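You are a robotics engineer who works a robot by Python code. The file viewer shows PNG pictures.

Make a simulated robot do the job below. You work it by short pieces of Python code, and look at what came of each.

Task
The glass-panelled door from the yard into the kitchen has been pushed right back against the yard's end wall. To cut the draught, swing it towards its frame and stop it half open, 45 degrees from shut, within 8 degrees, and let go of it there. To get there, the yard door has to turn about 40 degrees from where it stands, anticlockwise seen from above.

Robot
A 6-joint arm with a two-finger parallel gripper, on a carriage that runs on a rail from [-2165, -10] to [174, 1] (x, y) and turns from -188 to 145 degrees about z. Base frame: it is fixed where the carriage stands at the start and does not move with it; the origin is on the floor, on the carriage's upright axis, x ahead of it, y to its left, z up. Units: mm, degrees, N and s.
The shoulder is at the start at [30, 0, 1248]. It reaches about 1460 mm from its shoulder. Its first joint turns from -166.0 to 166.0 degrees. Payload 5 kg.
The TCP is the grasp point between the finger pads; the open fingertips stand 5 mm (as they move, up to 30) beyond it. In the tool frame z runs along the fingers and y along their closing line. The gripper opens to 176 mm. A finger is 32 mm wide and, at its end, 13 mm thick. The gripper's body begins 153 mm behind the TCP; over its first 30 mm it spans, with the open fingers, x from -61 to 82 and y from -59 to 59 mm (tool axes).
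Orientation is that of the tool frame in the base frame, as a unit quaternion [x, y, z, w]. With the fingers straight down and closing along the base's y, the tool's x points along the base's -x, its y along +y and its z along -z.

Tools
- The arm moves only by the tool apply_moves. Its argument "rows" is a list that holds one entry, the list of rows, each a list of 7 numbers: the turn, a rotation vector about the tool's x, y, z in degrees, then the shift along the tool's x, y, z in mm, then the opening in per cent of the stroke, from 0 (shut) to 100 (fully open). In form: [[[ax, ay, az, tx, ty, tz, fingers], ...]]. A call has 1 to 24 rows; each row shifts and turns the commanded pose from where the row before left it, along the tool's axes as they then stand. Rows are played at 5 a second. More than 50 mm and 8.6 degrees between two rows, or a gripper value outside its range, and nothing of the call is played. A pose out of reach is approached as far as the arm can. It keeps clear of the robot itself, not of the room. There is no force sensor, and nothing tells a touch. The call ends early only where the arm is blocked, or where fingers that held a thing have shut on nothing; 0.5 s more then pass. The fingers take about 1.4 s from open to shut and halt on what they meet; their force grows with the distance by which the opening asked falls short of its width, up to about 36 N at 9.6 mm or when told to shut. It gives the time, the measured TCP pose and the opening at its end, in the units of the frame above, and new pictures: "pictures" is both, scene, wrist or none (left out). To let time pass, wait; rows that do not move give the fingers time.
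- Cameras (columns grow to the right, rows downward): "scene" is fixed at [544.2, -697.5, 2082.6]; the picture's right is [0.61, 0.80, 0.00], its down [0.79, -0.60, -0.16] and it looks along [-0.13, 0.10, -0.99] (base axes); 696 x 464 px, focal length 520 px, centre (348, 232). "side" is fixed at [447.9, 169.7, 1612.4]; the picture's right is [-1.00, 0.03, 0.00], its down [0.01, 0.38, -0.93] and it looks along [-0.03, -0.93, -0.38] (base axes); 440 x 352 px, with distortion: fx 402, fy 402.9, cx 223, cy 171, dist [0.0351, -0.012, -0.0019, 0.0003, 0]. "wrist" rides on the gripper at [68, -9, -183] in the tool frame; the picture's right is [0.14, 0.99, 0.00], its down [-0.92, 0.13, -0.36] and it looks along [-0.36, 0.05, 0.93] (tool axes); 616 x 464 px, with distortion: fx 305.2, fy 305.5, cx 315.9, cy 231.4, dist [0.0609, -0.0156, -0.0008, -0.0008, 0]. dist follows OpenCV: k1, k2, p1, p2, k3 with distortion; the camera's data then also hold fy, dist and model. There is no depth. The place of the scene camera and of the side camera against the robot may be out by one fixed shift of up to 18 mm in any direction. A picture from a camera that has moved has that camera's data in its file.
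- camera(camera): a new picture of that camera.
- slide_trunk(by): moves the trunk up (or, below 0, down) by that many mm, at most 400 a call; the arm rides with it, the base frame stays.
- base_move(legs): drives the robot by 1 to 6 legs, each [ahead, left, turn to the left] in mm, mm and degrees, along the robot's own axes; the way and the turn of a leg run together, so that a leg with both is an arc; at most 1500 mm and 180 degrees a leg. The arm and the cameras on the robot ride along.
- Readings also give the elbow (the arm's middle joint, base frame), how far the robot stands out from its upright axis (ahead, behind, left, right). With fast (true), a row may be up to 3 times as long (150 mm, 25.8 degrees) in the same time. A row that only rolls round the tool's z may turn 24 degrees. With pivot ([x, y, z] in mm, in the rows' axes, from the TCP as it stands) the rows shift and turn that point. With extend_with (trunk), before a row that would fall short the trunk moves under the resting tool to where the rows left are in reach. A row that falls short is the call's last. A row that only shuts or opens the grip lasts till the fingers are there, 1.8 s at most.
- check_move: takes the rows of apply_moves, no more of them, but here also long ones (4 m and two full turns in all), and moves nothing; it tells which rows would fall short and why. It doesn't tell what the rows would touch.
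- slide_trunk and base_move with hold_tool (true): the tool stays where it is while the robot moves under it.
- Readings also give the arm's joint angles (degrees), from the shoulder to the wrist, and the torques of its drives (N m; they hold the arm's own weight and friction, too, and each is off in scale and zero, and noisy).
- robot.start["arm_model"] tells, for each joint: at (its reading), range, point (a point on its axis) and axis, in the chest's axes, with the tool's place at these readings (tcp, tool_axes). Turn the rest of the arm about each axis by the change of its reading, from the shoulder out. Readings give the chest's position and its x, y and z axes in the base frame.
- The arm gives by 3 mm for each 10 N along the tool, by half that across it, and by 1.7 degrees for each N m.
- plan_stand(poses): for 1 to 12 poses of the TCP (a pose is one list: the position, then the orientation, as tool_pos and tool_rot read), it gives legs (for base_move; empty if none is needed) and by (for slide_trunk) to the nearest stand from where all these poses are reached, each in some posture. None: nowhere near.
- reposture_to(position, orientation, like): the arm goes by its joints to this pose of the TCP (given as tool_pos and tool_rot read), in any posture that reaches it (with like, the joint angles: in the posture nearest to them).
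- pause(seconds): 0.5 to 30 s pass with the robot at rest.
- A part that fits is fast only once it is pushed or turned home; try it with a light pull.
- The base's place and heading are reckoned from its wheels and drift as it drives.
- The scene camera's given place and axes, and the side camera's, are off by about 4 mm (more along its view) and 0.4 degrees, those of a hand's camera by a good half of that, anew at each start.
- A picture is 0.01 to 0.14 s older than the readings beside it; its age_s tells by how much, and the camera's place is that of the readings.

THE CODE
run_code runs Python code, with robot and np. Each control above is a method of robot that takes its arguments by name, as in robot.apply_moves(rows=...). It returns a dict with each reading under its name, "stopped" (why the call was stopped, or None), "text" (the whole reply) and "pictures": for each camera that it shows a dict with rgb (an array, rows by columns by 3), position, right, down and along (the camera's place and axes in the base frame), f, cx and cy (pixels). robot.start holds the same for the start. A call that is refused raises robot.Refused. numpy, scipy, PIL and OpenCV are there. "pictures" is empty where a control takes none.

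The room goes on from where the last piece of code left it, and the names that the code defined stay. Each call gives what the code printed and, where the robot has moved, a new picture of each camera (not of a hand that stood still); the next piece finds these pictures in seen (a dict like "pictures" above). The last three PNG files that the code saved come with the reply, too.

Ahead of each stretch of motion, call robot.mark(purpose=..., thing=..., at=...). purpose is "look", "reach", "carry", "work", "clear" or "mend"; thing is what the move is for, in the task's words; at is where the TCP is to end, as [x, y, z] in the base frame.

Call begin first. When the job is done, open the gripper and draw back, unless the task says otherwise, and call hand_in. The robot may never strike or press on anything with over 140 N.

Request:
begin()

```text
The code runs in /workdir/runs/start0.
t: 0.0
tool_pos: [20.6, -653.8, 1291.8]
tool_rot: [0.0, 1.0, 0.0, 0.0]
grip_width: 175.8
joint angles: [90.7, 17.7, 0.0, 106.6, 0.0, 55.8, -90.7]
joint torques: [-0.3, -46.89, 4.13, -21.16, 0.6, 0.99, 0.21]
elbow: [26.4, -240.0, 1854.3]
trunk travel left (down, up): [-215.0, 135.0]
robot x, y, heading: [0.1, 2.8, -0.1]
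stands out: [405.0, 2396.0, 351.0, 774.0]
chest position: [0.4, 0.0, 1248.2]
chest axes: [[1.0, 0.0, 0.0], [0.0, 1.0, 0.0], [0.0, 0.0, 1.0]]
at 0 s; pictures: scene, wrist, side
```

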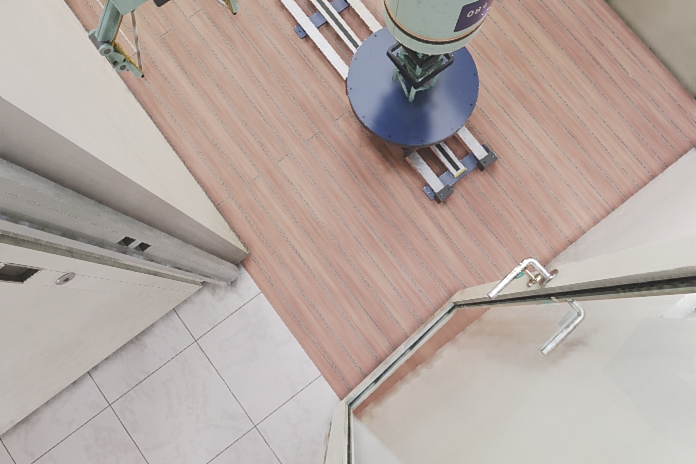

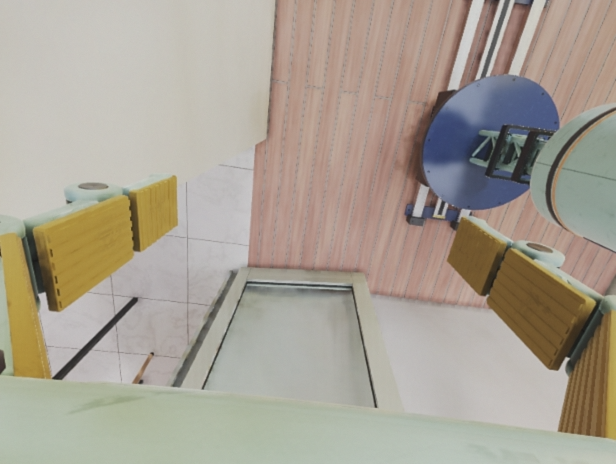

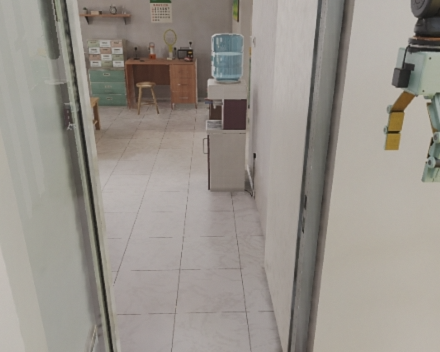

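```python
from PIL import Image
import json
s=robot.start
print({k:v for k,v in s.items() if k not in('pictures',)})
for k,p in s['pictures'].items():
    print(k,{a:b for a,b in p.items() if a!='rgb'})
    im=Image.fromarray(p['rgb']); im.resize((im.width*2,im.height*2),Image.LANCZOS).save(k+'.png')
```

```text
{'stopped': None, 'text': 't: 0.0\ntool_pos: [20.6, -653.8, 1291.8]\ntool_rot: [0.0, 1.0, 0.0, 0.0]\ngrip_width: 175.8\njoint angles: [90.7, 17.7, 0.0, 106.6, 0.0, 55.8, -90.7]\njoint torques: [-0.3, -46.89, 4.13, -21.16, 0.6, 0.99, 0.21]\nelbow: [26.4, -240.0, 1854.3]\ntrunk travel left (down, up): [-215.0, 135.0]\nrobot x, y, heading: [0.1, 2.8, -0.1]\nstands out: [405.0, 2396.0, 351.0, 774.0]\nchest position: [0.4, 0.0, 1248.2]\nchest axes: [[1.0, 0.0, 0.0], [0.0, 1.0, 0.0], [0.0, 0.0, 1.0]]', 't': 0.0, 'tool_pos': [20.6, -653.8, 1291.8], 'tool_rot': [0.0, 1.0, 0.0, 0.0], 'grip_width': 175.8, 'joint angles': [90.7, 17.7, 0.0, 106.6, 0.0, 55.8, -90.7], 'joint torques': [-0.3, -46.89, 4.13, -21.16, 0.6, 0.99, 0.21], 'elbow': [26.4, -240.0, 1854.3], 'trunk travel left (down, up)': [-215.0, 135.0], 'robot x, y, heading': [0.1, 2.8, -0.1], 'stands out': [405.0, 2396.0, 351.0, 774.0], 'chest position': [0.4, 0.0, 1248.2], 'chest axes': [[1.0, 0.0, 0.0], [0.0, 1.0, 0.0], [0.0, 0.0, 1.0]], 'arm_model': {'at': [90.72, 17.69, 0.0, 106.55, -0.01, 55.75, -90.72], 'range': [[-164.0, 164.0], [-84.0, 118.0], [0.0, 0.0], [2.0, 147.0], [-164.0, 164.0], [-115.0, 115.0], [-172.0, 172.0]], 'point': [[30.0, 0.0, -178.0], [30.0, 0.0, 0.0], [29.3, -59.2, 185.7], [27.0, -240.3, 605.2], [25.1, -390.0, 557.7], [21.8, -654.4, 377.7], [21.8, -654.4, 307.7]], 'axis': [[0.0, 0.0, -1.0], [0.9999, -0.0125, 0.0], [0.0, 0.0, 0.0], [0.9999, -0.0125, 0.0], [-0.0104, -0.8266, -0.5628], [0.9999,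 -0.0124, -0.0001], [-0.0001, 0.0, -1.0]], 'slides': [False, False, False, False, False, False, False], 'tcp': [21.8, -654.4, 44.7], 'tool_axes': [[-1.0, -0.0001, 0.0001], [-0.0001, 1.0, 0.0], [-0.0001, 0.0, -1.0]]}}
scene {'position': array([ 544.2, -697.5, 2082.6]), 'right': array([0.6064, 0.7952, 0.    ]), 'down': array([ 0.785 , -0.5986, -0.1594]), 'along': array([-0.1268,  0.0967, -0.9872]), 'f': 520.5, 'cx': 348.0, 'cy': 232.0, 'age_s': 0.027}
wrist {'position': array([ -45.6, -664.2, 1475.4]), 'right': array([-1.392e-01,  9.903e-01,  1.000e-04]), 'down': array([0.9228, 0.1297, 0.3628]), 'along': array([ 0.3592,  0.0506, -0.9319]), 'f': 305.2, 'cx': 315.9, 'cy': 231.4, 'fy': 305.5, 'dist': array([ 0.0609, -0.0156, -0.0008, -0.0008,  0.    ]), 'model': 'radial', 'age_s': 0.016}
side {'position': array([ 447.9,  169.7, 1612.4]), 'right': array([-0.9994,  0.034 ,  0.    ]), 'down': array([ 0.0129,  0.3783, -0.9256]), 'along': array([-0.0315, -0.9251, -0.3785]), 'f': 402.0, 'cx': 223.0, 'cy': 171.0, 'fy': 402.9, 'dist': array([ 0.0351, -0.012 , -0.0019,  0.0003,  0.    ]), 'model': 'radial', 'age_s': 0.015}
at 0 s; pictures: scene.png, wrist.png, side.png
```

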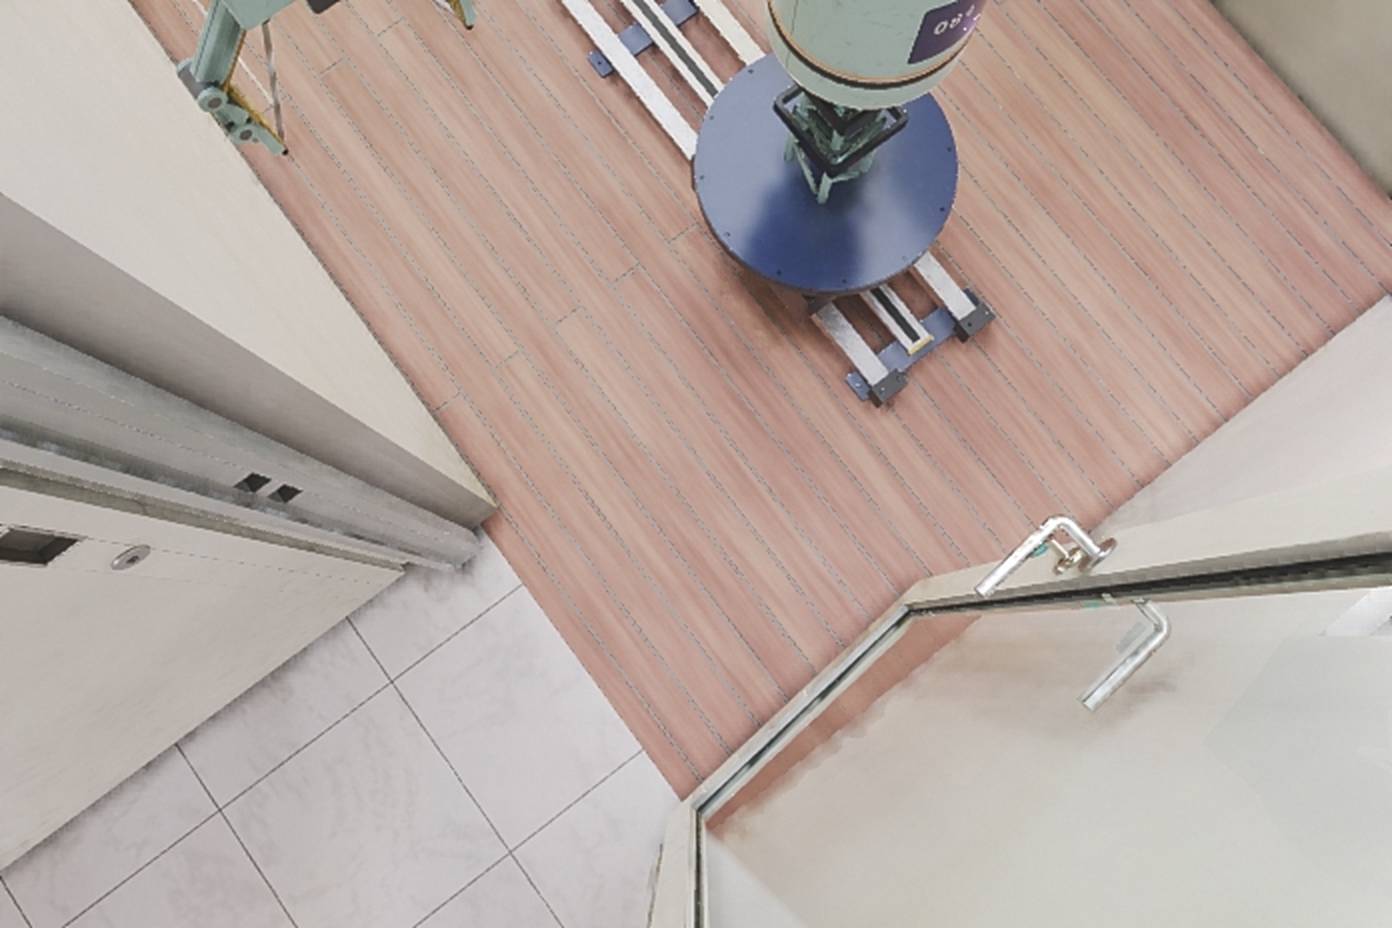

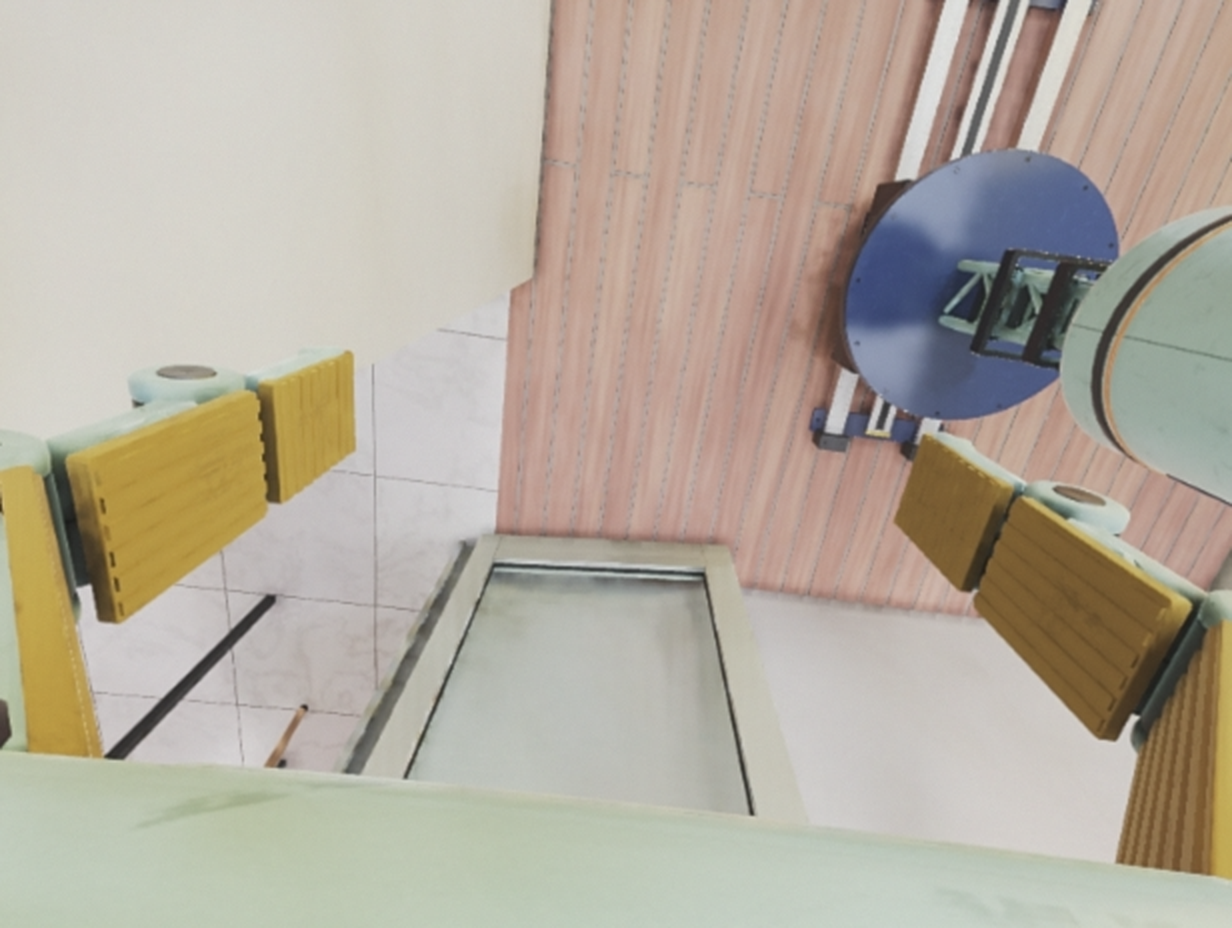

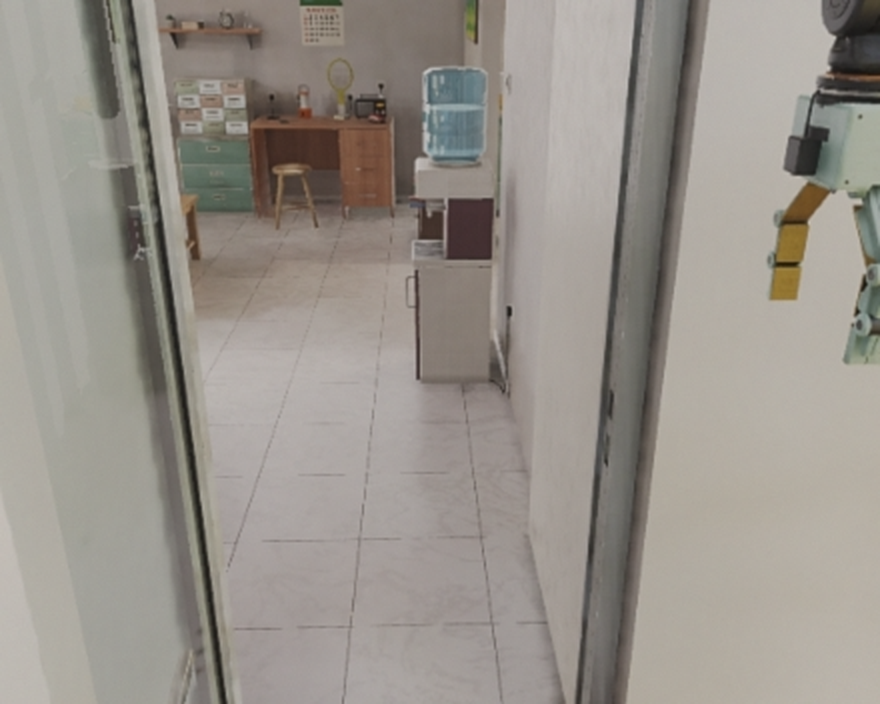

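```python
import cv2
from scipy.spatial.transform import Rotation as R
P0=s['pictures']
def ray(p,u,v):
    K=np.array([[p['f'],0,p['cx']],[0,p.get('fy',p['f']),p['cy']],[0,0,1.]])
    d=np.array(p.get('dist',np.zeros(5)),float)
    x,y=cv2.undistortPoints(np.array([[[u,v]]],float),K,d)[0,0]
    r=x*np.array(p['right'])+y*np.array(p['down'])+np.array(p['along'])
    return np.array(p['position'],float),r/np.linalg.norm(r)
def hit(p,u,v,z=0,ax=2):
    o,r=ray(p,u,v); return o+r*(z-o[ax])/r[ax]
def proj(p,X):
    X=np.atleast_2d(np.array(X,float))-np.array(p['position'])
    c=np.stack([X@p['right'],X@p['down'],X@p['along']],1)
    K=np.array([[p['f'],0,p['cx']],[0,p.get('fy',p['f']),p['cy']],[0,0,1.]])
    d=np.array(p.get('dist',np.zeros(5)),float)
    return cv2.projectPoints(c,np.zeros(3),np.zeros(3),K,d)[0][:,0]
def crop(p,box,sc,name,grid=20):
    from PIL import ImageDraw
    im=Image.fromarray(p['rgb']).crop(box); im=im.resize((im.width*sc,im.height*sc),Image.BICUBIC)
    d=ImageDraw.Draw(im)
    if grid:
        for u in range((box[0]//grid+1)*grid,box[2],grid):
            x=(u-box[0]+.5)*sc; d.line([x,0,x,8],fill='red'); d.text((x+2,8),str(u),fill='red')
        for v in range((box[1]//grid+1)*grid,box[3],grid):
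            y=(v-box[1]+.5)*sc; d.line([0,y,8,y],fill='red'); d.text((10,y-4),str(v),fill='red')
    im.save(name); return im
np.set_printoptions(precision=1,suppress=True)
sc=P0['scene'];wr=P0['wrist'];sd=P0['side']
for n,(u,v) in dict(wallcorner=(498,507),jamb=(482,530),jamb2=(462,570),thr=(683,800),doorfree=(920,580),endwall=(1100,525),endwall2=(1390,297),wall=(240,150)).items():
    print(n,hit(sc,u/2,v/2))
for n,(u,v) in dict(wallcorner=(533,278),jamb=(511,290),thr=(497,533),doorh=(480,534),doorfree=(730,545),endwall=(745,590),endwall2=(980,617),wall=(552,0)).items():
    print('w',n,hit(wr,u/2,v/2))
crop(sc,(440,235,620,375),7,'a.png')
crop(wr,(200,240,420,420),5,'b.png')
crop(sc,(290,340,430,464),7,'c.png')
```

```text
wallcorner [ 104.7 -863.6    0. ]
jamb [ 123.  -916.2    0. ]
jamb2 [ 164.  -994.3    0. ]
thr [ 782.8 -910.9    0. ]
doorfree [ 733.1 -280.7    0. ]
endwall [867.2  76.2   0. ]
endwall2 [872.4 868.    0. ]
wall [-851.1 -855.1    0. ]
w wallcorner [ 102.7 -873.     0. ]
w jamb [ 136.6 -921.4    0. ]
w thr [ 775.4 -916.7    0. ]
w doorh [ 784.7 -961.7    0. ]
w doorfree [ 724.1 -284.9    0. ]
w endwall [ 858.4 -215.6    0. ]
w endwall2 [848.1 452.5   0. ]
w wall [-416.3 -873.4    0. ]
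at 0 s; pictures: a.png, b.png, c.png
```

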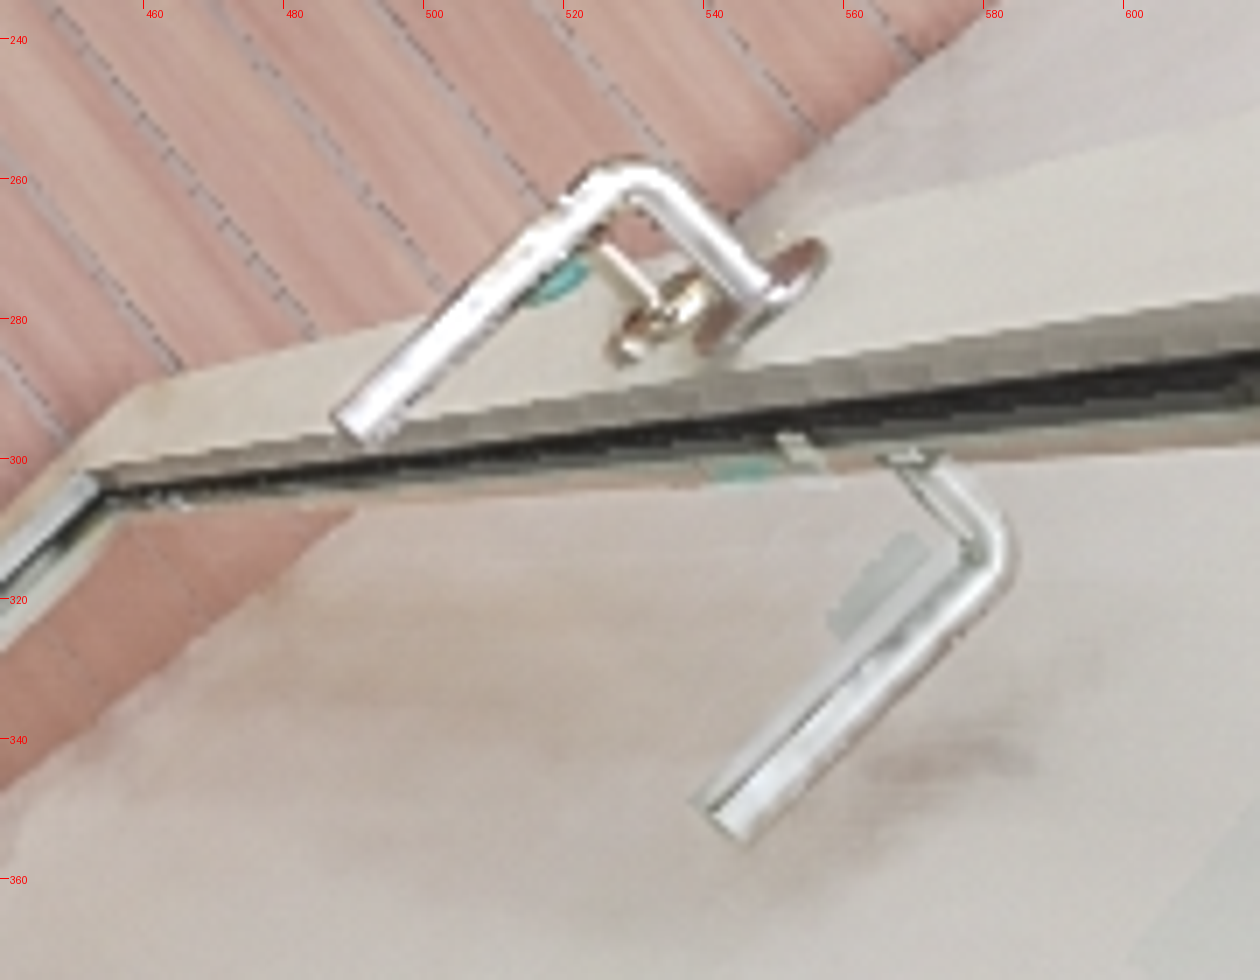

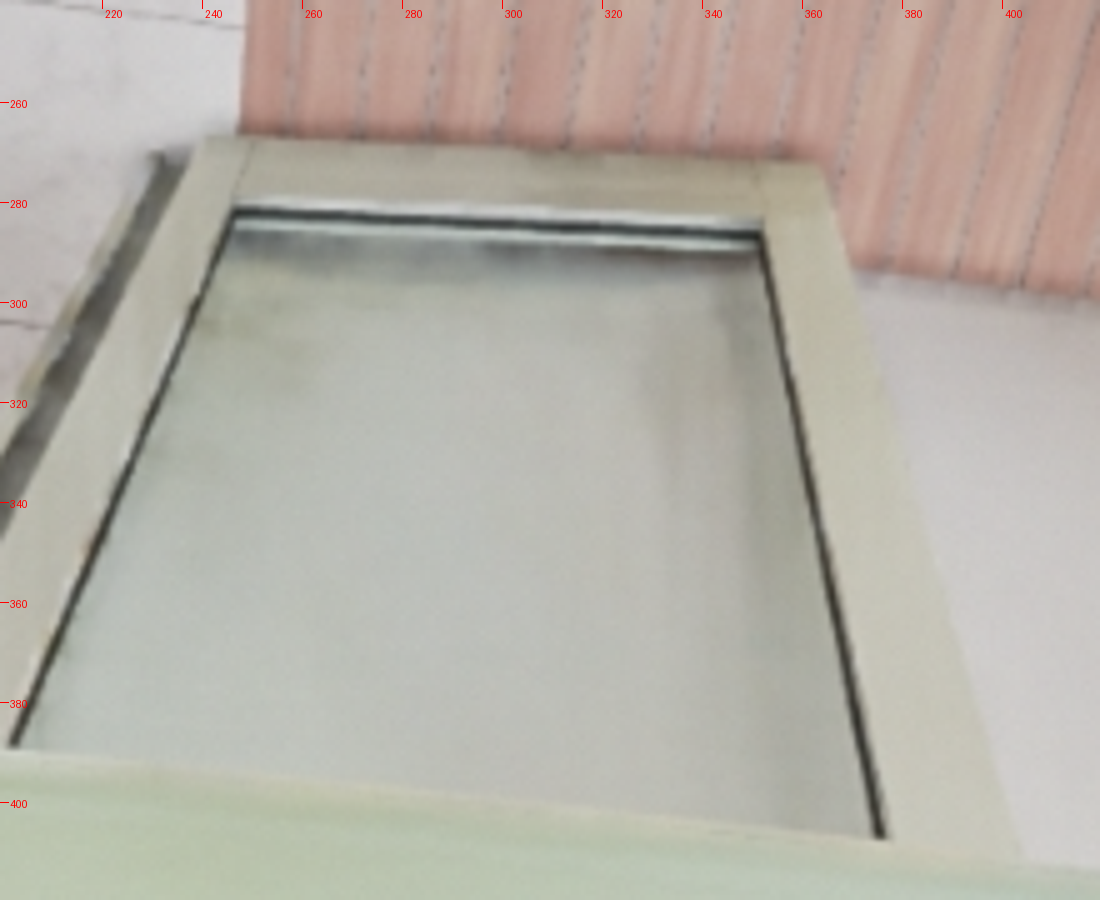

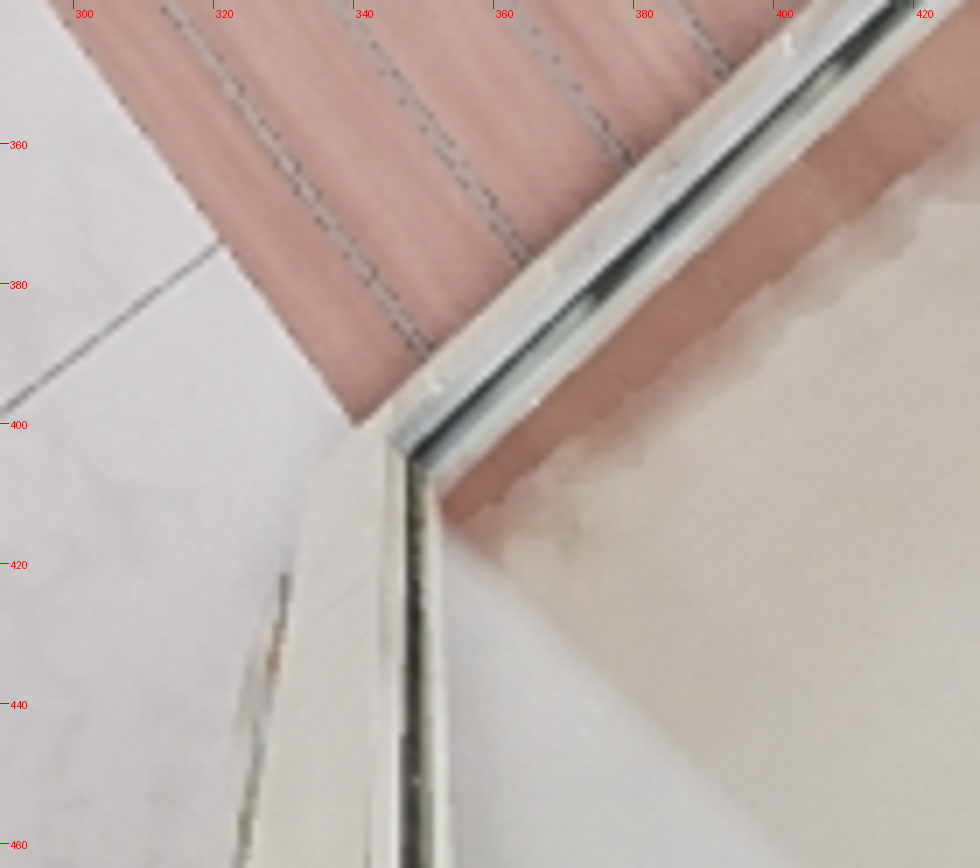

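```python
A=hit(sc,334.3,406.3,8);B=hit(sc,459,289.8,8);print(A,B,np.degrees(np.arctan2(*(B-A)[1::-1])),np.linalg.norm(B-A))
Aw=hit(wr,240,266.5,8);Bw=hit(wr,364,272,8);print(Aw,Bw,np.degrees(np.arctan2(*(Bw-Aw)[1::-1])),np.linalg.norm(Bw-Aw))
d=(B-A)/np.linalg.norm(B-A); n=np.array([d[1],-d[0],0])
def hitpl(p,u,v,P,n):
    o,r=ray(p,u,v); return o+r*((P-o)@n)/(r@n)
rose=hitpl(sc,548.5,277,A-n*5,n);print('rose',rose,(rose-A)@d)
for z in (950,1000,1050,1100):
    print(z)
    for nm,(u,v) in dict(rose=(548,277),corner=(529.5,256.5),end=(489.5,295.5),corner2=(584.5,313),end2=(542.5,351.5)).items():
        X=hit(sc,u,v,z);print('  ',nm,X,round((X-A)@d,1),round((X-A)@n,1))
# strike plate
def tri(obs):
    M=np.zeros((3,3));b=np.zeros(3)
    for p,u,v in obs:
        o,r=ray(p,u,v);Q=np.eye(3)-np.outer(r,r);M+=Q;b+=Q@o
    X=np.linalg.solve(M,b)
    return X,[np.round(proj(p,X)[0]-[u,v],1) for p,u,v in obs]
print(tri([(sc,125.7,241,),(sd,305.3,201.5)]),tri([(sc,142.5,246.3),(sd,303,225)]))
crop(sd,(270,150,350,270),8,'a.png')
crop(sc,(80,200,280,320),6,'b.png')
crop(sd,(0,0,160,352),3,'c.png')
```

```text
[ 783.7 -946.1    8. ] [ 729.4 -285.     8. ] 94.69585785865227 663.3099789100313
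[ 777.1 -960.2    8. ] [ 717.7 -293.     8. ] 95.08894275535543 669.928266575927
rose [ 727.9 -328.1 1029.9] 620.4983777175239
950
   rose [ 741.2 -300.9  950. ] 646.5 10.5
   corner [ 682.7 -303.7  950. ] 648.4 -48.1
   end [ 694.8 -427.6  950. ] 524.0 -46.2
   corner2 [ 847.4 -289.2  950. ] 649.5 117.3
   end2 [ 854.  -413.8  950. ] 524.7 113.7
1000
   rose [ 732.5 -318.4 1000. ] 629.7 0.4
   corner [ 676.5 -321.1 1000. ] 631.6 -55.6
   end [ 688.1 -439.6 1000. ] 512.7 -53.8
   corner2 [ 834.  -307.2 1000. ] 632.6 102.5
   end2 [ 840.3 -426.4 1000. ] 513.3 99.0
1050
   rose [ 723.8 -335.9 1050. ] 613.0 -9.7
   corner [ 670.4 -338.5 1050. ] 614.8 -63.1
   end [ 681.5 -451.5 1050. ] 501.3 -61.4
   corner2 [ 820.6 -325.2 1050. ] 615.8 87.6
   end2 [ 826.6 -438.9 1050. ] 502.0 84.3
1100
   rose [ 715.1 -353.4 1100. ] 596.3 -19.8
   corner [ 664.3 -355.9 1100. ] 598.0 -70.6
   end [ 674.8 -463.4 1100. ] 490.0 -69.0
   corner2 [ 807.2 -343.2 1100. ] 598.9 72.8
   end2 [ 813.  -451.4 1100. ] 490.6 69.7
(array([ 150.3, -964.2, 1040.1]), [array([-0.5, -0.8]), array([-0.6,  0.1])]) (array([ 151.2, -963. ,  956.1]), [array([-0.4, -0.6]), array([-0.4,  0.1])])
at 0 s; pictures: a.png, b.png, c.png
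```

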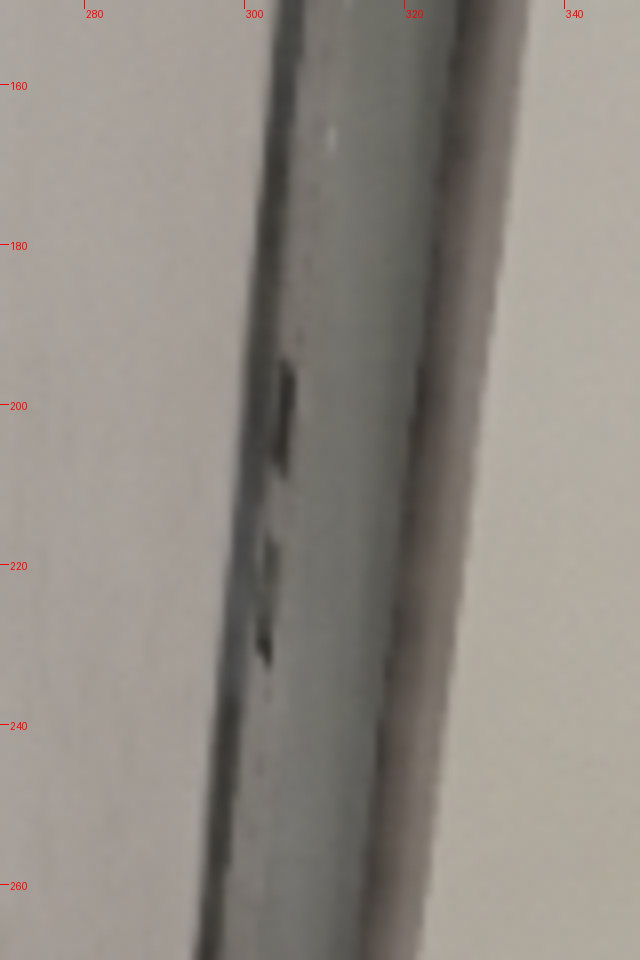

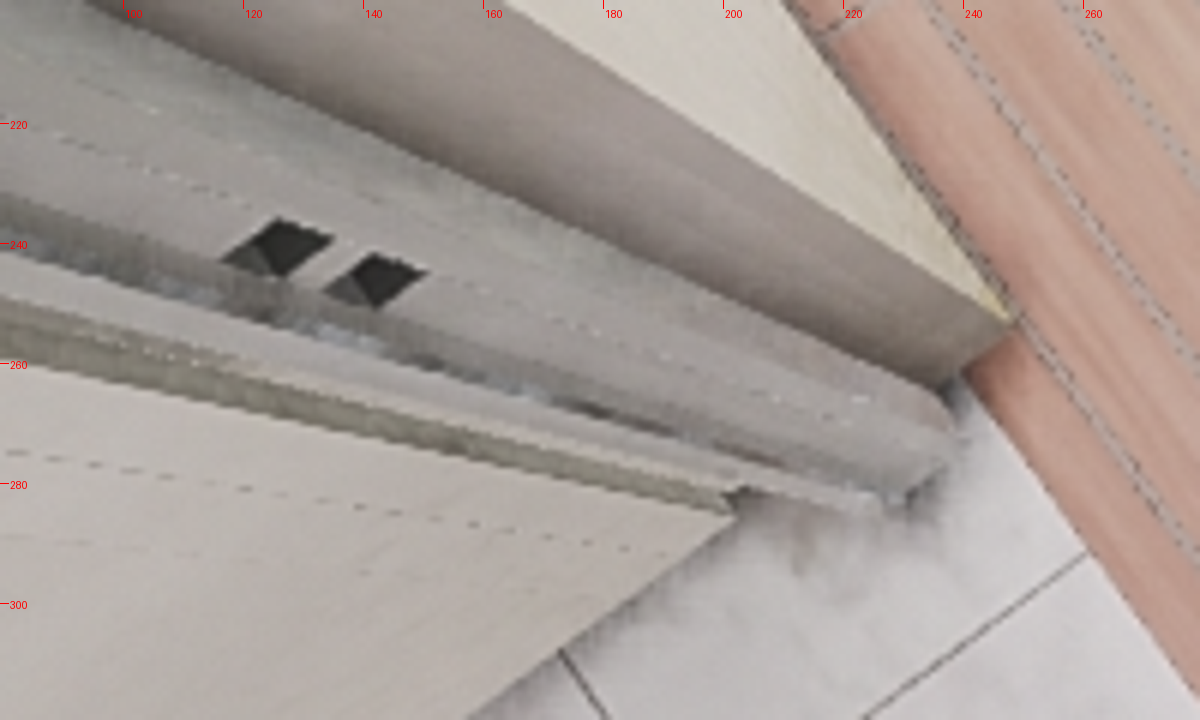

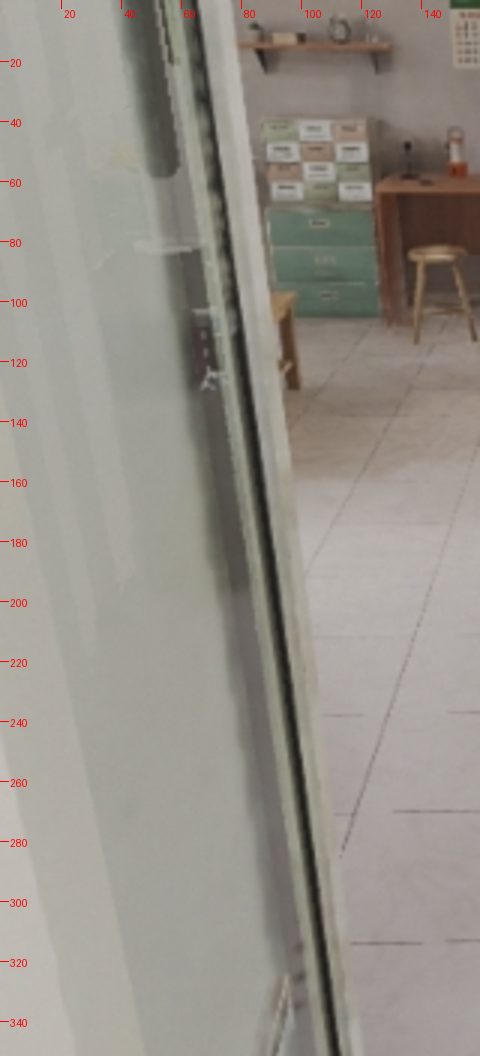

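```python
from scipy.optimize import least_squares
am=s['arm_model'];q0=np.array(am['at']);PT=np.array(am['point']);AX=np.array(am['axis']);RG=np.array(am['range'])
idx=[0,1,3,4,5,6]
def fk(q,chest=np.array([0.4,0,1248.2])):
    Rm=np.eye(3);t=np.zeros(3);pts=[]
    for i in range(7):
        pts.append(Rm@PT[i]+t+chest)
        if i==2: continue
        Ri=R.from_rotvec(AX[i]/np.linalg.norm(AX[i])*np.radians(q[i]-q0[i])).as_matrix()
        t=t+Rm@(PT[i]-Ri@PT[i]);Rm=Rm@Ri
    return Rm@np.array(am['tcp'])+t+chest, Rm@np.array(am['tool_axes']).T, np.array(pts)
def ik(p,Rt,qi,chest=np.array([0.4,0,1248.2])):
    def f(x):
        q=np.zeros(7);q[idx]=x;a,b,_=fk(q,chest)
        return np.r_[a-p,300*R.from_matrix(b@Rt.T).as_rotvec()]
    r=least_squares(f,np.array(qi)[idx],method='lm');q=np.zeros(7);q[idx]=r.x
    return q,np.linalg.norm(r.fun)
def Rz(a): return R.from_euler('z',a,degrees=True).as_matrix()
def grasp_R(tilt,yaw,door=95):
    dd=Rz(door)@[1,0,0]; nn=Rz(door-90)@[1,0,0]; up=np.array([0,0,1.])
    t=np.radians(tilt);w=np.radians(yaw)
    z0=nn*np.cos(t)-up*np.sin(t); y=-up*np.cos(t)-nn*np.sin(t)
    z=z0*np.cos(w)-dd*np.sin(w)
    return np.stack([np.cross(y,z),y,z],1)
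H=np.array([818,-950,0.]);G=np.array([675,-400,1035.])
for tilt,yaw in [(0,35),(20,30),(30,20),(30,30),(45,10),(45,20),(45,30),(60,0),(60,20),(70,0)]:
    Rg=grasp_R(tilt,yaw);q=np.array([30,20,0,120,0,-20,-90.]);print(tilt,yaw)
    for a in (0,10,20,30,40):
        p=H+Rz(a)@(G-H);q,e=ik(p,Rz(a)@Rg,q);print('   ',a,q,round(e,1),'wrist',fk(q)[2][5],'elbow',fk(q)[2][3])
```

```text
0 35
    0 [  33.3   66.2    0.   142.5   -3.7 -118.7  -91.8] 0.0 wrist [ 386.6 -233.5 1035. ] elbow [ 542.7 -335.8 1469.1]
    10 [  53.3   67.7    0.   145.5  -38.1 -117.2 -109.7] 0.0 wrist [ 268.7 -319.3 1035. ] elbow [ 400.1 -495.2 1453.4]
    20 [  72.1   65.3    0.   140.3  -64.5 -101.7 -113. ] 0.0 wrist [ 167.6 -424.3 1035. ] elbow [ 217.8 -579.6 1478.4]
    30 [  84.2   62.8    0.   128.8  -84.3  -91.2 -101.5] 0.0 wrist [  86.2 -545.2 1035. ] elbow [  91.3 -595.4 1504.8]
    40 [  90.3   63.2    0.   112.7 -100.3  -90.7  -86. ] 0.0 wrist [  27.  -678.5 1035. ] elbow [  27.4 -600.1 1501. ]
20 30
    0 [  35.6   54.     0.   144.8   -8.6  -91.4 -103.2] 0.0 wrist [ 390.5 -257.8 1133.6] elbow [ 479.4 -321.4 1593.3]
    10 [  54.3   54.7    0.   147.3  -35.7  -90.5 -113.6] 0.0 wrist [ 276.8 -342.5 1133.6] elbow [ 355.3 -451.6 1586.6]
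    20 [  71.5   53.4    0.   141.6  -61.6  -79.5 -114.1] 0.0 wrist [ 179.5 -445.7 1133.6] elbow [ 204.4 -519.9 1599.6]
    30 [  82.8   52.8    0.   129.7  -85.5  -73.  -102.9] 0.0 wrist [ 101.7 -564.3 1133.6] elbow [  98.7 -540.1 1605.5]
    40 [  88.7   54.8    0.   113.7 -105.4  -75.5  -88.7] 0.0 wrist [  45.6 -694.5 1133.6] elbow [  42.6 -556.8 1585.6]
30 20
    0 [  40.4   46.4    0.   141.8  -21.2  -69.6 -104.5] 0.0 wrist [ 395.1 -310.2 1191.5] elbow [ 412.5 -325.  1663.4]
    10 [  56.5   46.5    0.   142.7  -45.6  -68.2 -108.6] 0.0 wrist [ 290.4 -393.3 1191.5] elbow [ 307.2 -418.7 1663. ]
    20 [  70.8   46.4    0.   136.5  -71.6  -62.9 -104.3] 0.0 wrist [ 201.8 -493.4 1191.5] elbow [ 195.  -473.8 1663.5]
    30 [ 80.5  47.7   0.  124.9 -96.6 -62.6 -92.9] 0.0 wrist [ 131.9 -607.4 1191.5] elbow [ 114.6 -503.7 1652.1]
    40 [  85.9   51.2    0.   109.3 -116.3  -69.4  -81.4] 0.0 wrist [  82.8 -731.7 1191.5] elbow [  68.6 -533.2 1620. ]
30 30
    0 [  33.9   48.1    0.   144.    -4.8  -76.4 -107.2] 0.0 wrist [ 411.7 -255.9 1179.2] elbow [ 456.8 -286.2 1648.6]
    10 [  51.6   48.7    0.   147.5  -30.   -78.1 -115. ] 0.0 wrist [ 297.3 -337.  1179.2] elbow [ 351.7 -405.6 1643.5]
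    20 [  68.9   48.     0.   142.9  -56.3  -70.1 -116.1] 0.0 wrist [ 198.8 -436.8 1179.2] elbow [ 214.9 -478.4 1649.6]
    30 [  80.9   48.     0.   131.8  -82.3  -64.3 -105.9] 0.0 wrist [ 119.1 -552.1 1179.2] elbow [ 111.8 -506.4 1649.4]
    40 [  87.5   50.5    0.   116.4 -104.6  -67.   -92. ] 0.0 wrist [  60.6 -679.5 1179.2] elbow [  53.9 -529.1 1627.1]
45 10
    0 [ 41.6  38.6   0.  133.9 -37.2 -39.8 -93.6] 0.0 wrist [ 439.  -362.6 1266.9] elbow [ 360.1 -292.6 1727.5]
    10 [ 54.5  38.4   0.  135.  -61.2 -42.4 -91.8] 0.0 wrist [ 342.7 -437.4 1266.9] elbow [ 285.6 -357.3 1729. ]
    20 [ 66.4  39.4   0.  130.2 -87.6 -44.5 -85.4] 0.0 wrist [ 260.9 -527.7 1266.9] elbow [ 209.4 -409.8 1721.5]
    30 [  75.3   41.9    0.   120.5 -111.8  -50.2  -76.9] 0.0 wrist [ 196.1 -630.9 1266.9] elbow [ 149.1 -452.  1701.7]
    40 [  80.9   46.2    0.   106.8 -129.7  -60.1  -70.8] 0.0 wrist [ 150.1 -743.7 1266.9] elbow [ 109.8 -493.4 1665.6]
45 20
    0 [  36.4   39.1    0.   137.8  -14.9  -45.4 -107.8] 0.0 wrist [ 444.6 -305.9 1256.3] elbow [ 388.4 -264.3 1723.6]
    10 [  51.    38.8    0.   140.9  -38.9  -48.1 -108.6] 0.0 wrist [ 338.5 -380.5 1256.3] elbow [ 308.6 -343.5 1726.4]
    20 [  65.4   39.2    0.   137.2  -66.1  -46.8 -104.6] 0.0 wrist [ 246.8 -472.4 1256.3] elbow [ 216.1 -405.2 1723. ]
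    30 [ 76.2  41.    0.  127.7 -94.  -48.2 -93.8] 0.0 wrist [ 172.6 -578.8 1256.3] elbow [ 140.2 -447.  1708.8]
    40 [  82.8   44.7    0.   113.9 -116.7  -55.3  -83.1] 0.0 wrist [ 117.9 -696.5 1256.3] elbow [  91.4 -485.3 1678.1]
45 30
    0 [  30.5   40.9    0.   140.1    3.6  -53.3 -116.5] 0.0 wrist [ 457.3 -251.9 1238.9] elbow [ 425.8 -233.3 1710. ]
    10 [  46.3   40.7    0.   145.7  -20.4  -58.2 -119.4] 0.0 wrist [ 341.6 -325.2 1238.9] elbow [ 346.9 -330.7 1711.4]
    20 [  63.3   40.7    0.   143.6  -46.7  -55.1 -120.5] 0.0 wrist [ 240.3 -417.4 1238.9] elbow [ 236.1 -408.9 1711.3]
    30 [  76.5   41.5    0.   134.6  -75.2  -51.2 -111.8] 0.0 wrist [ 156.6 -525.8 1238.9] elbow [ 138.7 -451.1 1705.1]
    40 [  84.5   44.3    0.   120.8 -101.5  -53.8  -98. ] 0.0 wrist [  93.  -647.1 1238.9] elbow [  77.2 -483.4 1681.9]
60 0
    0 [ 40.9  36.3   0.  122.4 -88.4 -21.1 -43.5] 0.0 wrist [ 509.1 -414.5 1323.4] elbow [ 348.4 -275.3 1745.3]
    10 [  50.7   35.5    0.   124.7 -102.3  -27.8  -48.5] 0.0 wrist [ 420.9 -476.3 1323.4] elbow [ 293.  -320.3 1750.7]
    20 [  60.4   36.4    0.   122.1 -119.3  -34.9  -50.3] 0.0 wrist [ 344.6 -552.5 1323.4] elbow [ 238.8 -366.3 1744.6]
    30 [  68.5   38.8    0.   115.2 -134.9  -43.4  -51.6] 0.0 wrist [ 282.8 -640.7 1323.4] elbow [ 192.4 -411.2 1726.4]
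    40 [  74.4   42.8    0.   104.4 -147.1  -53.5  -54. ] 0.0 wrist [ 237.2 -738.3 1323.4] elbow [ 158.3 -456.6 1694.4]
60 20
    0 [  32.1   35.2    0.   131.3   -1.6  -22.  -120. ] 0.0 wrist [ 509.2 -300.2 1306. ] elbow [ 379.1 -218.6 1752.8]
    10 [  44.5   33.8    0.   136.9  -30.3  -27.2 -112.6] 0.0 wrist [ 401.1 -363.7 1306. ] elbow [ 315.1 -279.3 1762.9]
    20 [  58.3   33.9    0.   136.4  -59.4  -29.7 -106.3] 0.0 wrist [ 305.6 -445.  1306. ] elbow [ 240.7 -340.1 1762.1]
    30 [ 70.2  35.6   0.  129.9 -90.3 -32.9 -95.2] 0.0 wrist [ 225.7 -541.7 1306. ] elbow [ 171.1 -390.1 1750.2]
    40 [  78.4   39.1    0.   118.7 -116.   -40.3  -84.8] 0.0 wrist [ 163.8 -650.7 1306. ] elbow [ 119.6 -435.3 1724.2]
70 0
    0 [  37.7   36.     0.   117.1   49.2   17.8 -178.7] 0.0 wrist [ 561.5 -410.  1347.9] elbow [ 361.6 -255.6 1747.2]
    10 [  46.4   34.5    0.   121.2   51.7   22.5 -199.3] 0.0 wrist [ 471.7 -462.7 1347.9] elbow [ 309.9 -293.  1758.2]
    20 [  55.7   34.6    0.   120.9   44.9   28.6 -211.2] 0.0 wrist [ 392.3 -530.2 1347.9] elbow [ 259.3 -335.3 1757.3]
    30 [  64.2   36.4    0.   116.2   35.    36.  -219.3] 0.0 wrist [ 325.9 -610.5 1347.9] elbow [ 214.  -379.4 1744.6]
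    40 [  70.8   39.7    0.   107.5   25.9   44.8 -226.2] 0.0 wrist [ 274.4 -701.1 1347.9] elbow [ 178.3 -424.9 1719. ]
at 0 s; pictures: none, as the robot has not moved
```

```python
G=np.array([673,-402,1035.])
Rg=grasp_R(45,20);Rp=grasp_R(52,20)
Ppre=G-135*grasp_R(48,15)[:,2]
qp,e=ik(Ppre,Rp,[36,30,0,138,-15,-40,-108]);print(Ppre,qp,e)
for t in np.linspace(0,1,11):
    q=q0+(qp-q0)*t;p,Rm,pts=fk(q)
    print(round(t,1),p,'outer finger',p+Rm@[0,-105,5],'knuckle',p+Rm@[0,-122,-45],'wrist',pts[5],'elbow',pts[3])
print(robot.plan_stand(poses=[list(Ppre)+list(R.from_matrix(Rp).as_quat())]+[list(H+Rz(a)@(G-H))+list(R.from_matrix(Rz(a)@Rg).as_quat()) for a in (0,10,20,30,40)]))
```

```text
[ 583.  -374.8 1131.9] [  38.4   23.3    0.   143.7  -17.5  -29.7 -107.9] 6.5322566693578e-13
0.0 [  22.2 -654.4 1292.9] outer finger [  22.2 -759.4 1287.9] knuckle [  22.2 -776.4 1337.9] wrist [  22.2 -654.4 1625.9] elbow [  27.4 -240.3 1853.4]
0.1 [  75.5 -665.6 1261.2] outer finger [  90.2 -769.7 1263.9] knuckle [  93.5 -782.6 1315. ] wrist [  80.9 -640.3 1593.2] elbow [  49.8 -245.5 1851. ]
0.2 [ 132.6 -669.9 1232.9] outer finger [ 162.4 -770.1 1243. ] knuckle [ 167.8 -778.6 1294.9] wrist [ 136.6 -618.8 1561.9] elbow [  73.1 -248.5 1848.6]
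0.3 [ 192.8 -666.2 1207.9] outer finger [ 237.2 -759.9 1225.2] knuckle [ 243.8 -763.5 1277.5] wrist [ 188.3 -590.5 1532.2] elbow [  97.1 -249.3 1846. ]
0.4 [ 255.1 -653.7 1186.3] outer finger [ 313.1 -738.  1210.6] knuckle [ 319.5 -736.7 1263. ] wrist [ 235.1 -556.2 1504.1] elbow [ 121.6 -247.7 1843.5]
0.5 [ 318.3 -631.7 1168.2] outer finger [ 388.  -704.  1199.1] knuckle [ 392.9 -698.2 1251.3] wrist [ 276.2 -516.8 1477.9] elbow [ 146.3 -243.6 1840.9]
0.6 [ 380.5 -599.7 1153.5] outer finger [ 459.7 -657.9 1190.8] knuckle [ 461.9 -648.  1242.7] wrist [ 311.  -473.2 1453.6] elbow [ 171.  -237.1 1838.2]
0.7 [ 440.1 -557.4 1142.4] outer finger [ 525.8 -600.1 1185.9] knuckle [ 524.2 -587.  1237.1] wrist [ 339.1 -426.5 1431.4] elbow [ 195.4 -227.9 1835.4]
0.8 [ 495.  -505.2 1135. ] outer finger [ 583.9 -531.5 1184.5] knuckle [ 577.8 -516.3 1234.7] wrist [ 360.1 -377.7 1411.5] elbow [ 219.3 -216.3 1832.6]
0.9 [ 543.3 -444.  1131.5] outer finger [ 632.1 -453.8 1186.8] knuckle [ 620.7 -437.7 1235.7] wrist [ 374.2 -327.9 1393.8] elbow [ 242.4 -202.1 1829.8]
1.0 [ 583.  -374.8 1131.9] outer finger [ 668.5 -369.  1192.8] knuckle [ 651.5 -353.4 1240.3] wrist [ 381.2 -278.2 1378.5] elbow [ 264.4 -185.5 1826.9]
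{'stopped': None, 'text': 'legs: []\nby: 0.0', 'legs': [], 'by': 0.0, 'pictures': {}}
at 0 s; pictures: scene, wrist, side
```

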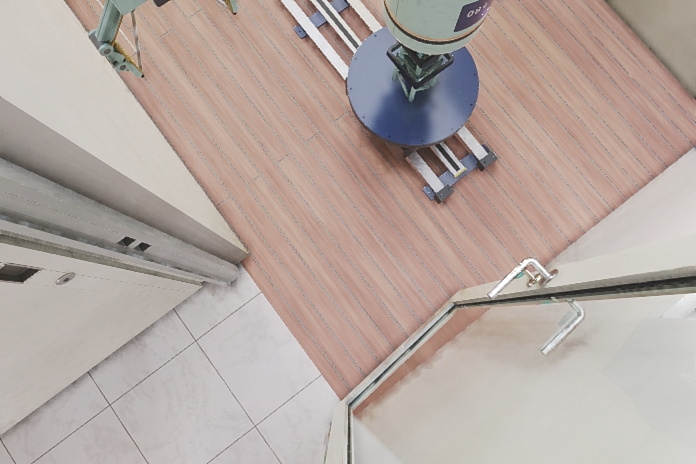

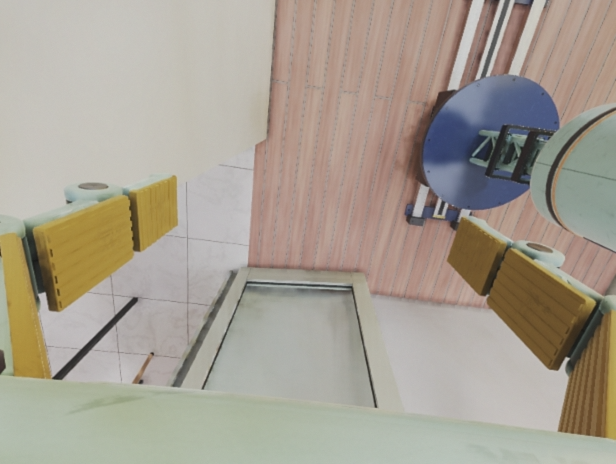

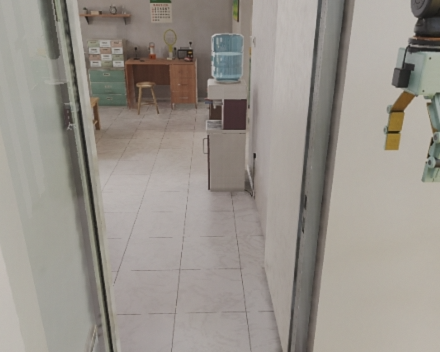

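```python
robot.mark(purpose="reach",thing="yard door's handle",at=[float(x) for x in G])
r=robot.reposture_to(position=[float(x) for x in Ppre],orientation=[float(x) for x in R.from_matrix(Rp).as_quat()],like=[float(x) for x in qp])
print(r['text'])
```

```text
t: 5.2
tool_pos: [582.9, -376.4, 1131.8]
tool_rot: [-0.649, 0.67, -0.339, 0.123]
grip_width: 175.8
joint angles: [38.3, 23.3, 0.0, 143.8, -16.9, -29.8, -108.5]
joint torques: [-2.1, -40.98, 3.36, -11.97, 0.9, -1.24, -0.22]
elbow: [266.4, -183.5, 1826.8]
trunk travel left (down, up): [-215.0, 135.0]
robot x, y, heading: [0.1, 2.8, -0.1]
stands out: [666.0, 2396.0, 351.0, 401.0]
chest position: [0.3, 0.0, 1248.2]
chest axes: [[1.0, 0.0, 0.0], [0.0, 1.0, 0.0], [0.0, 0.0, 1.0]]
at 5 s; pictures: scene, wrist, side
```

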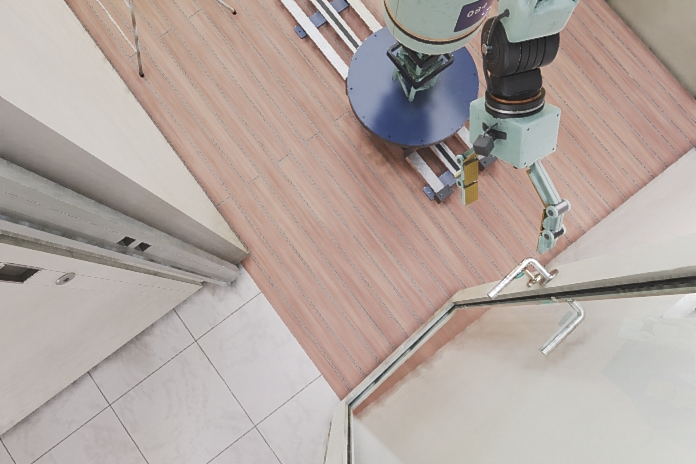

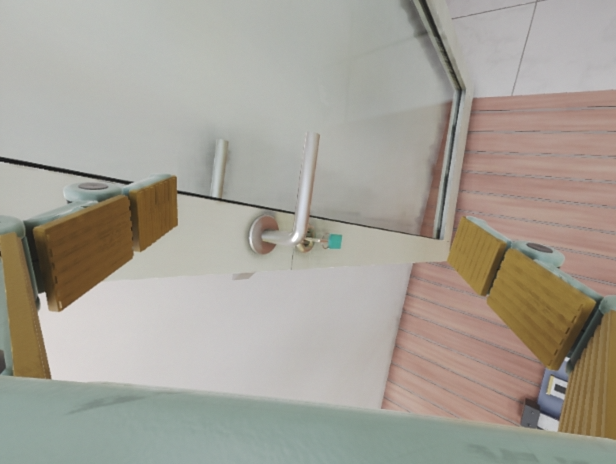

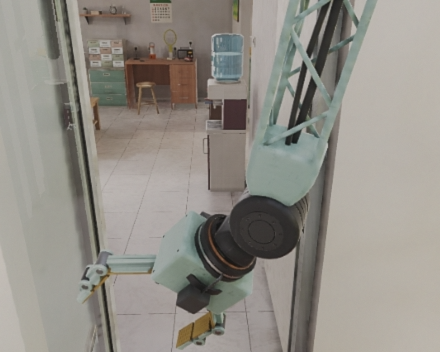

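```python
P1=dict(seen);w1=P1['wrist'];s1=P1['scene'];r1=r
print({a:b for a,b in w1.items() if a!='rgb'})
crop(w1,(195,115,365,295),6,'a.png')
crop(s1,(440,130,600,310),6,'b.png')
Rc=R.from_quat(r['tool_rot']).as_matrix();pc=np.array(r['tool_pos'])
for sy in(-1,1):
    for sx in(-1,1):
        X=pc+Rc@[16*sx,88*sy,5];print(sy,sx,X,proj(s1,X),proj(w1,X),proj(P1['side'],X))
print(tri([(s1,489.5,295.5),(w1,312.5,133)]))
print(tri([(s1,548,277),(w1,263,234)]))
print(tri([(s1,542.5,351.5),(w1,222.5,140)]))
```

```text
{'position': array([ 470.6, -383.2, 1290.9]), 'right': array([-0.8, -0.2, -0.6]), 'down': array([-0.2,  1. , -0.1]), 'along': array([ 0.6,  0.1, -0.8]), 'f': 305.2, 'cx': 315.9, 'cy': 231.4, 'fy': 305.5, 'dist': array([ 0.1, -0. , -0. , -0. ,  0. ]), 'model': 'radial', 'age_s': 0.043}
-1 -1 [ 657.1 -356.3 1177.7] [[542.  248.4]] [[178.3 224.7]] [[ 80.6 300.4]]
-1 1 [ 653.1 -386.8 1186.5] [[528.9 256.4]] [[176.8 176. ]] [[ 87.9 283.5]]
1 -1 [ 518.8 -369.  1069.7] [[471.6 204.3]] [[440.7 258.1]] [[171.7 343.7]]
1 1 [ 514.7 -399.5 1078.5] [[459.4 210.9]] [[455.  213.6]] [[175.2 326.6]]
(array([ 678. , -455.4, 1042.6]), [array([-3.6, -0.1]), array([-5.3,  4.5])])
(array([ 724.2, -338.2, 1036.1]), [array([-3.4,  1.3]), array([-3.5,  4.9])])
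(array([ 826.2, -442.9, 1039. ]), [array([-3.8,  0.7]), array([-3.7,  4.1])])
at 5 s; pictures: a.png, b.png
```

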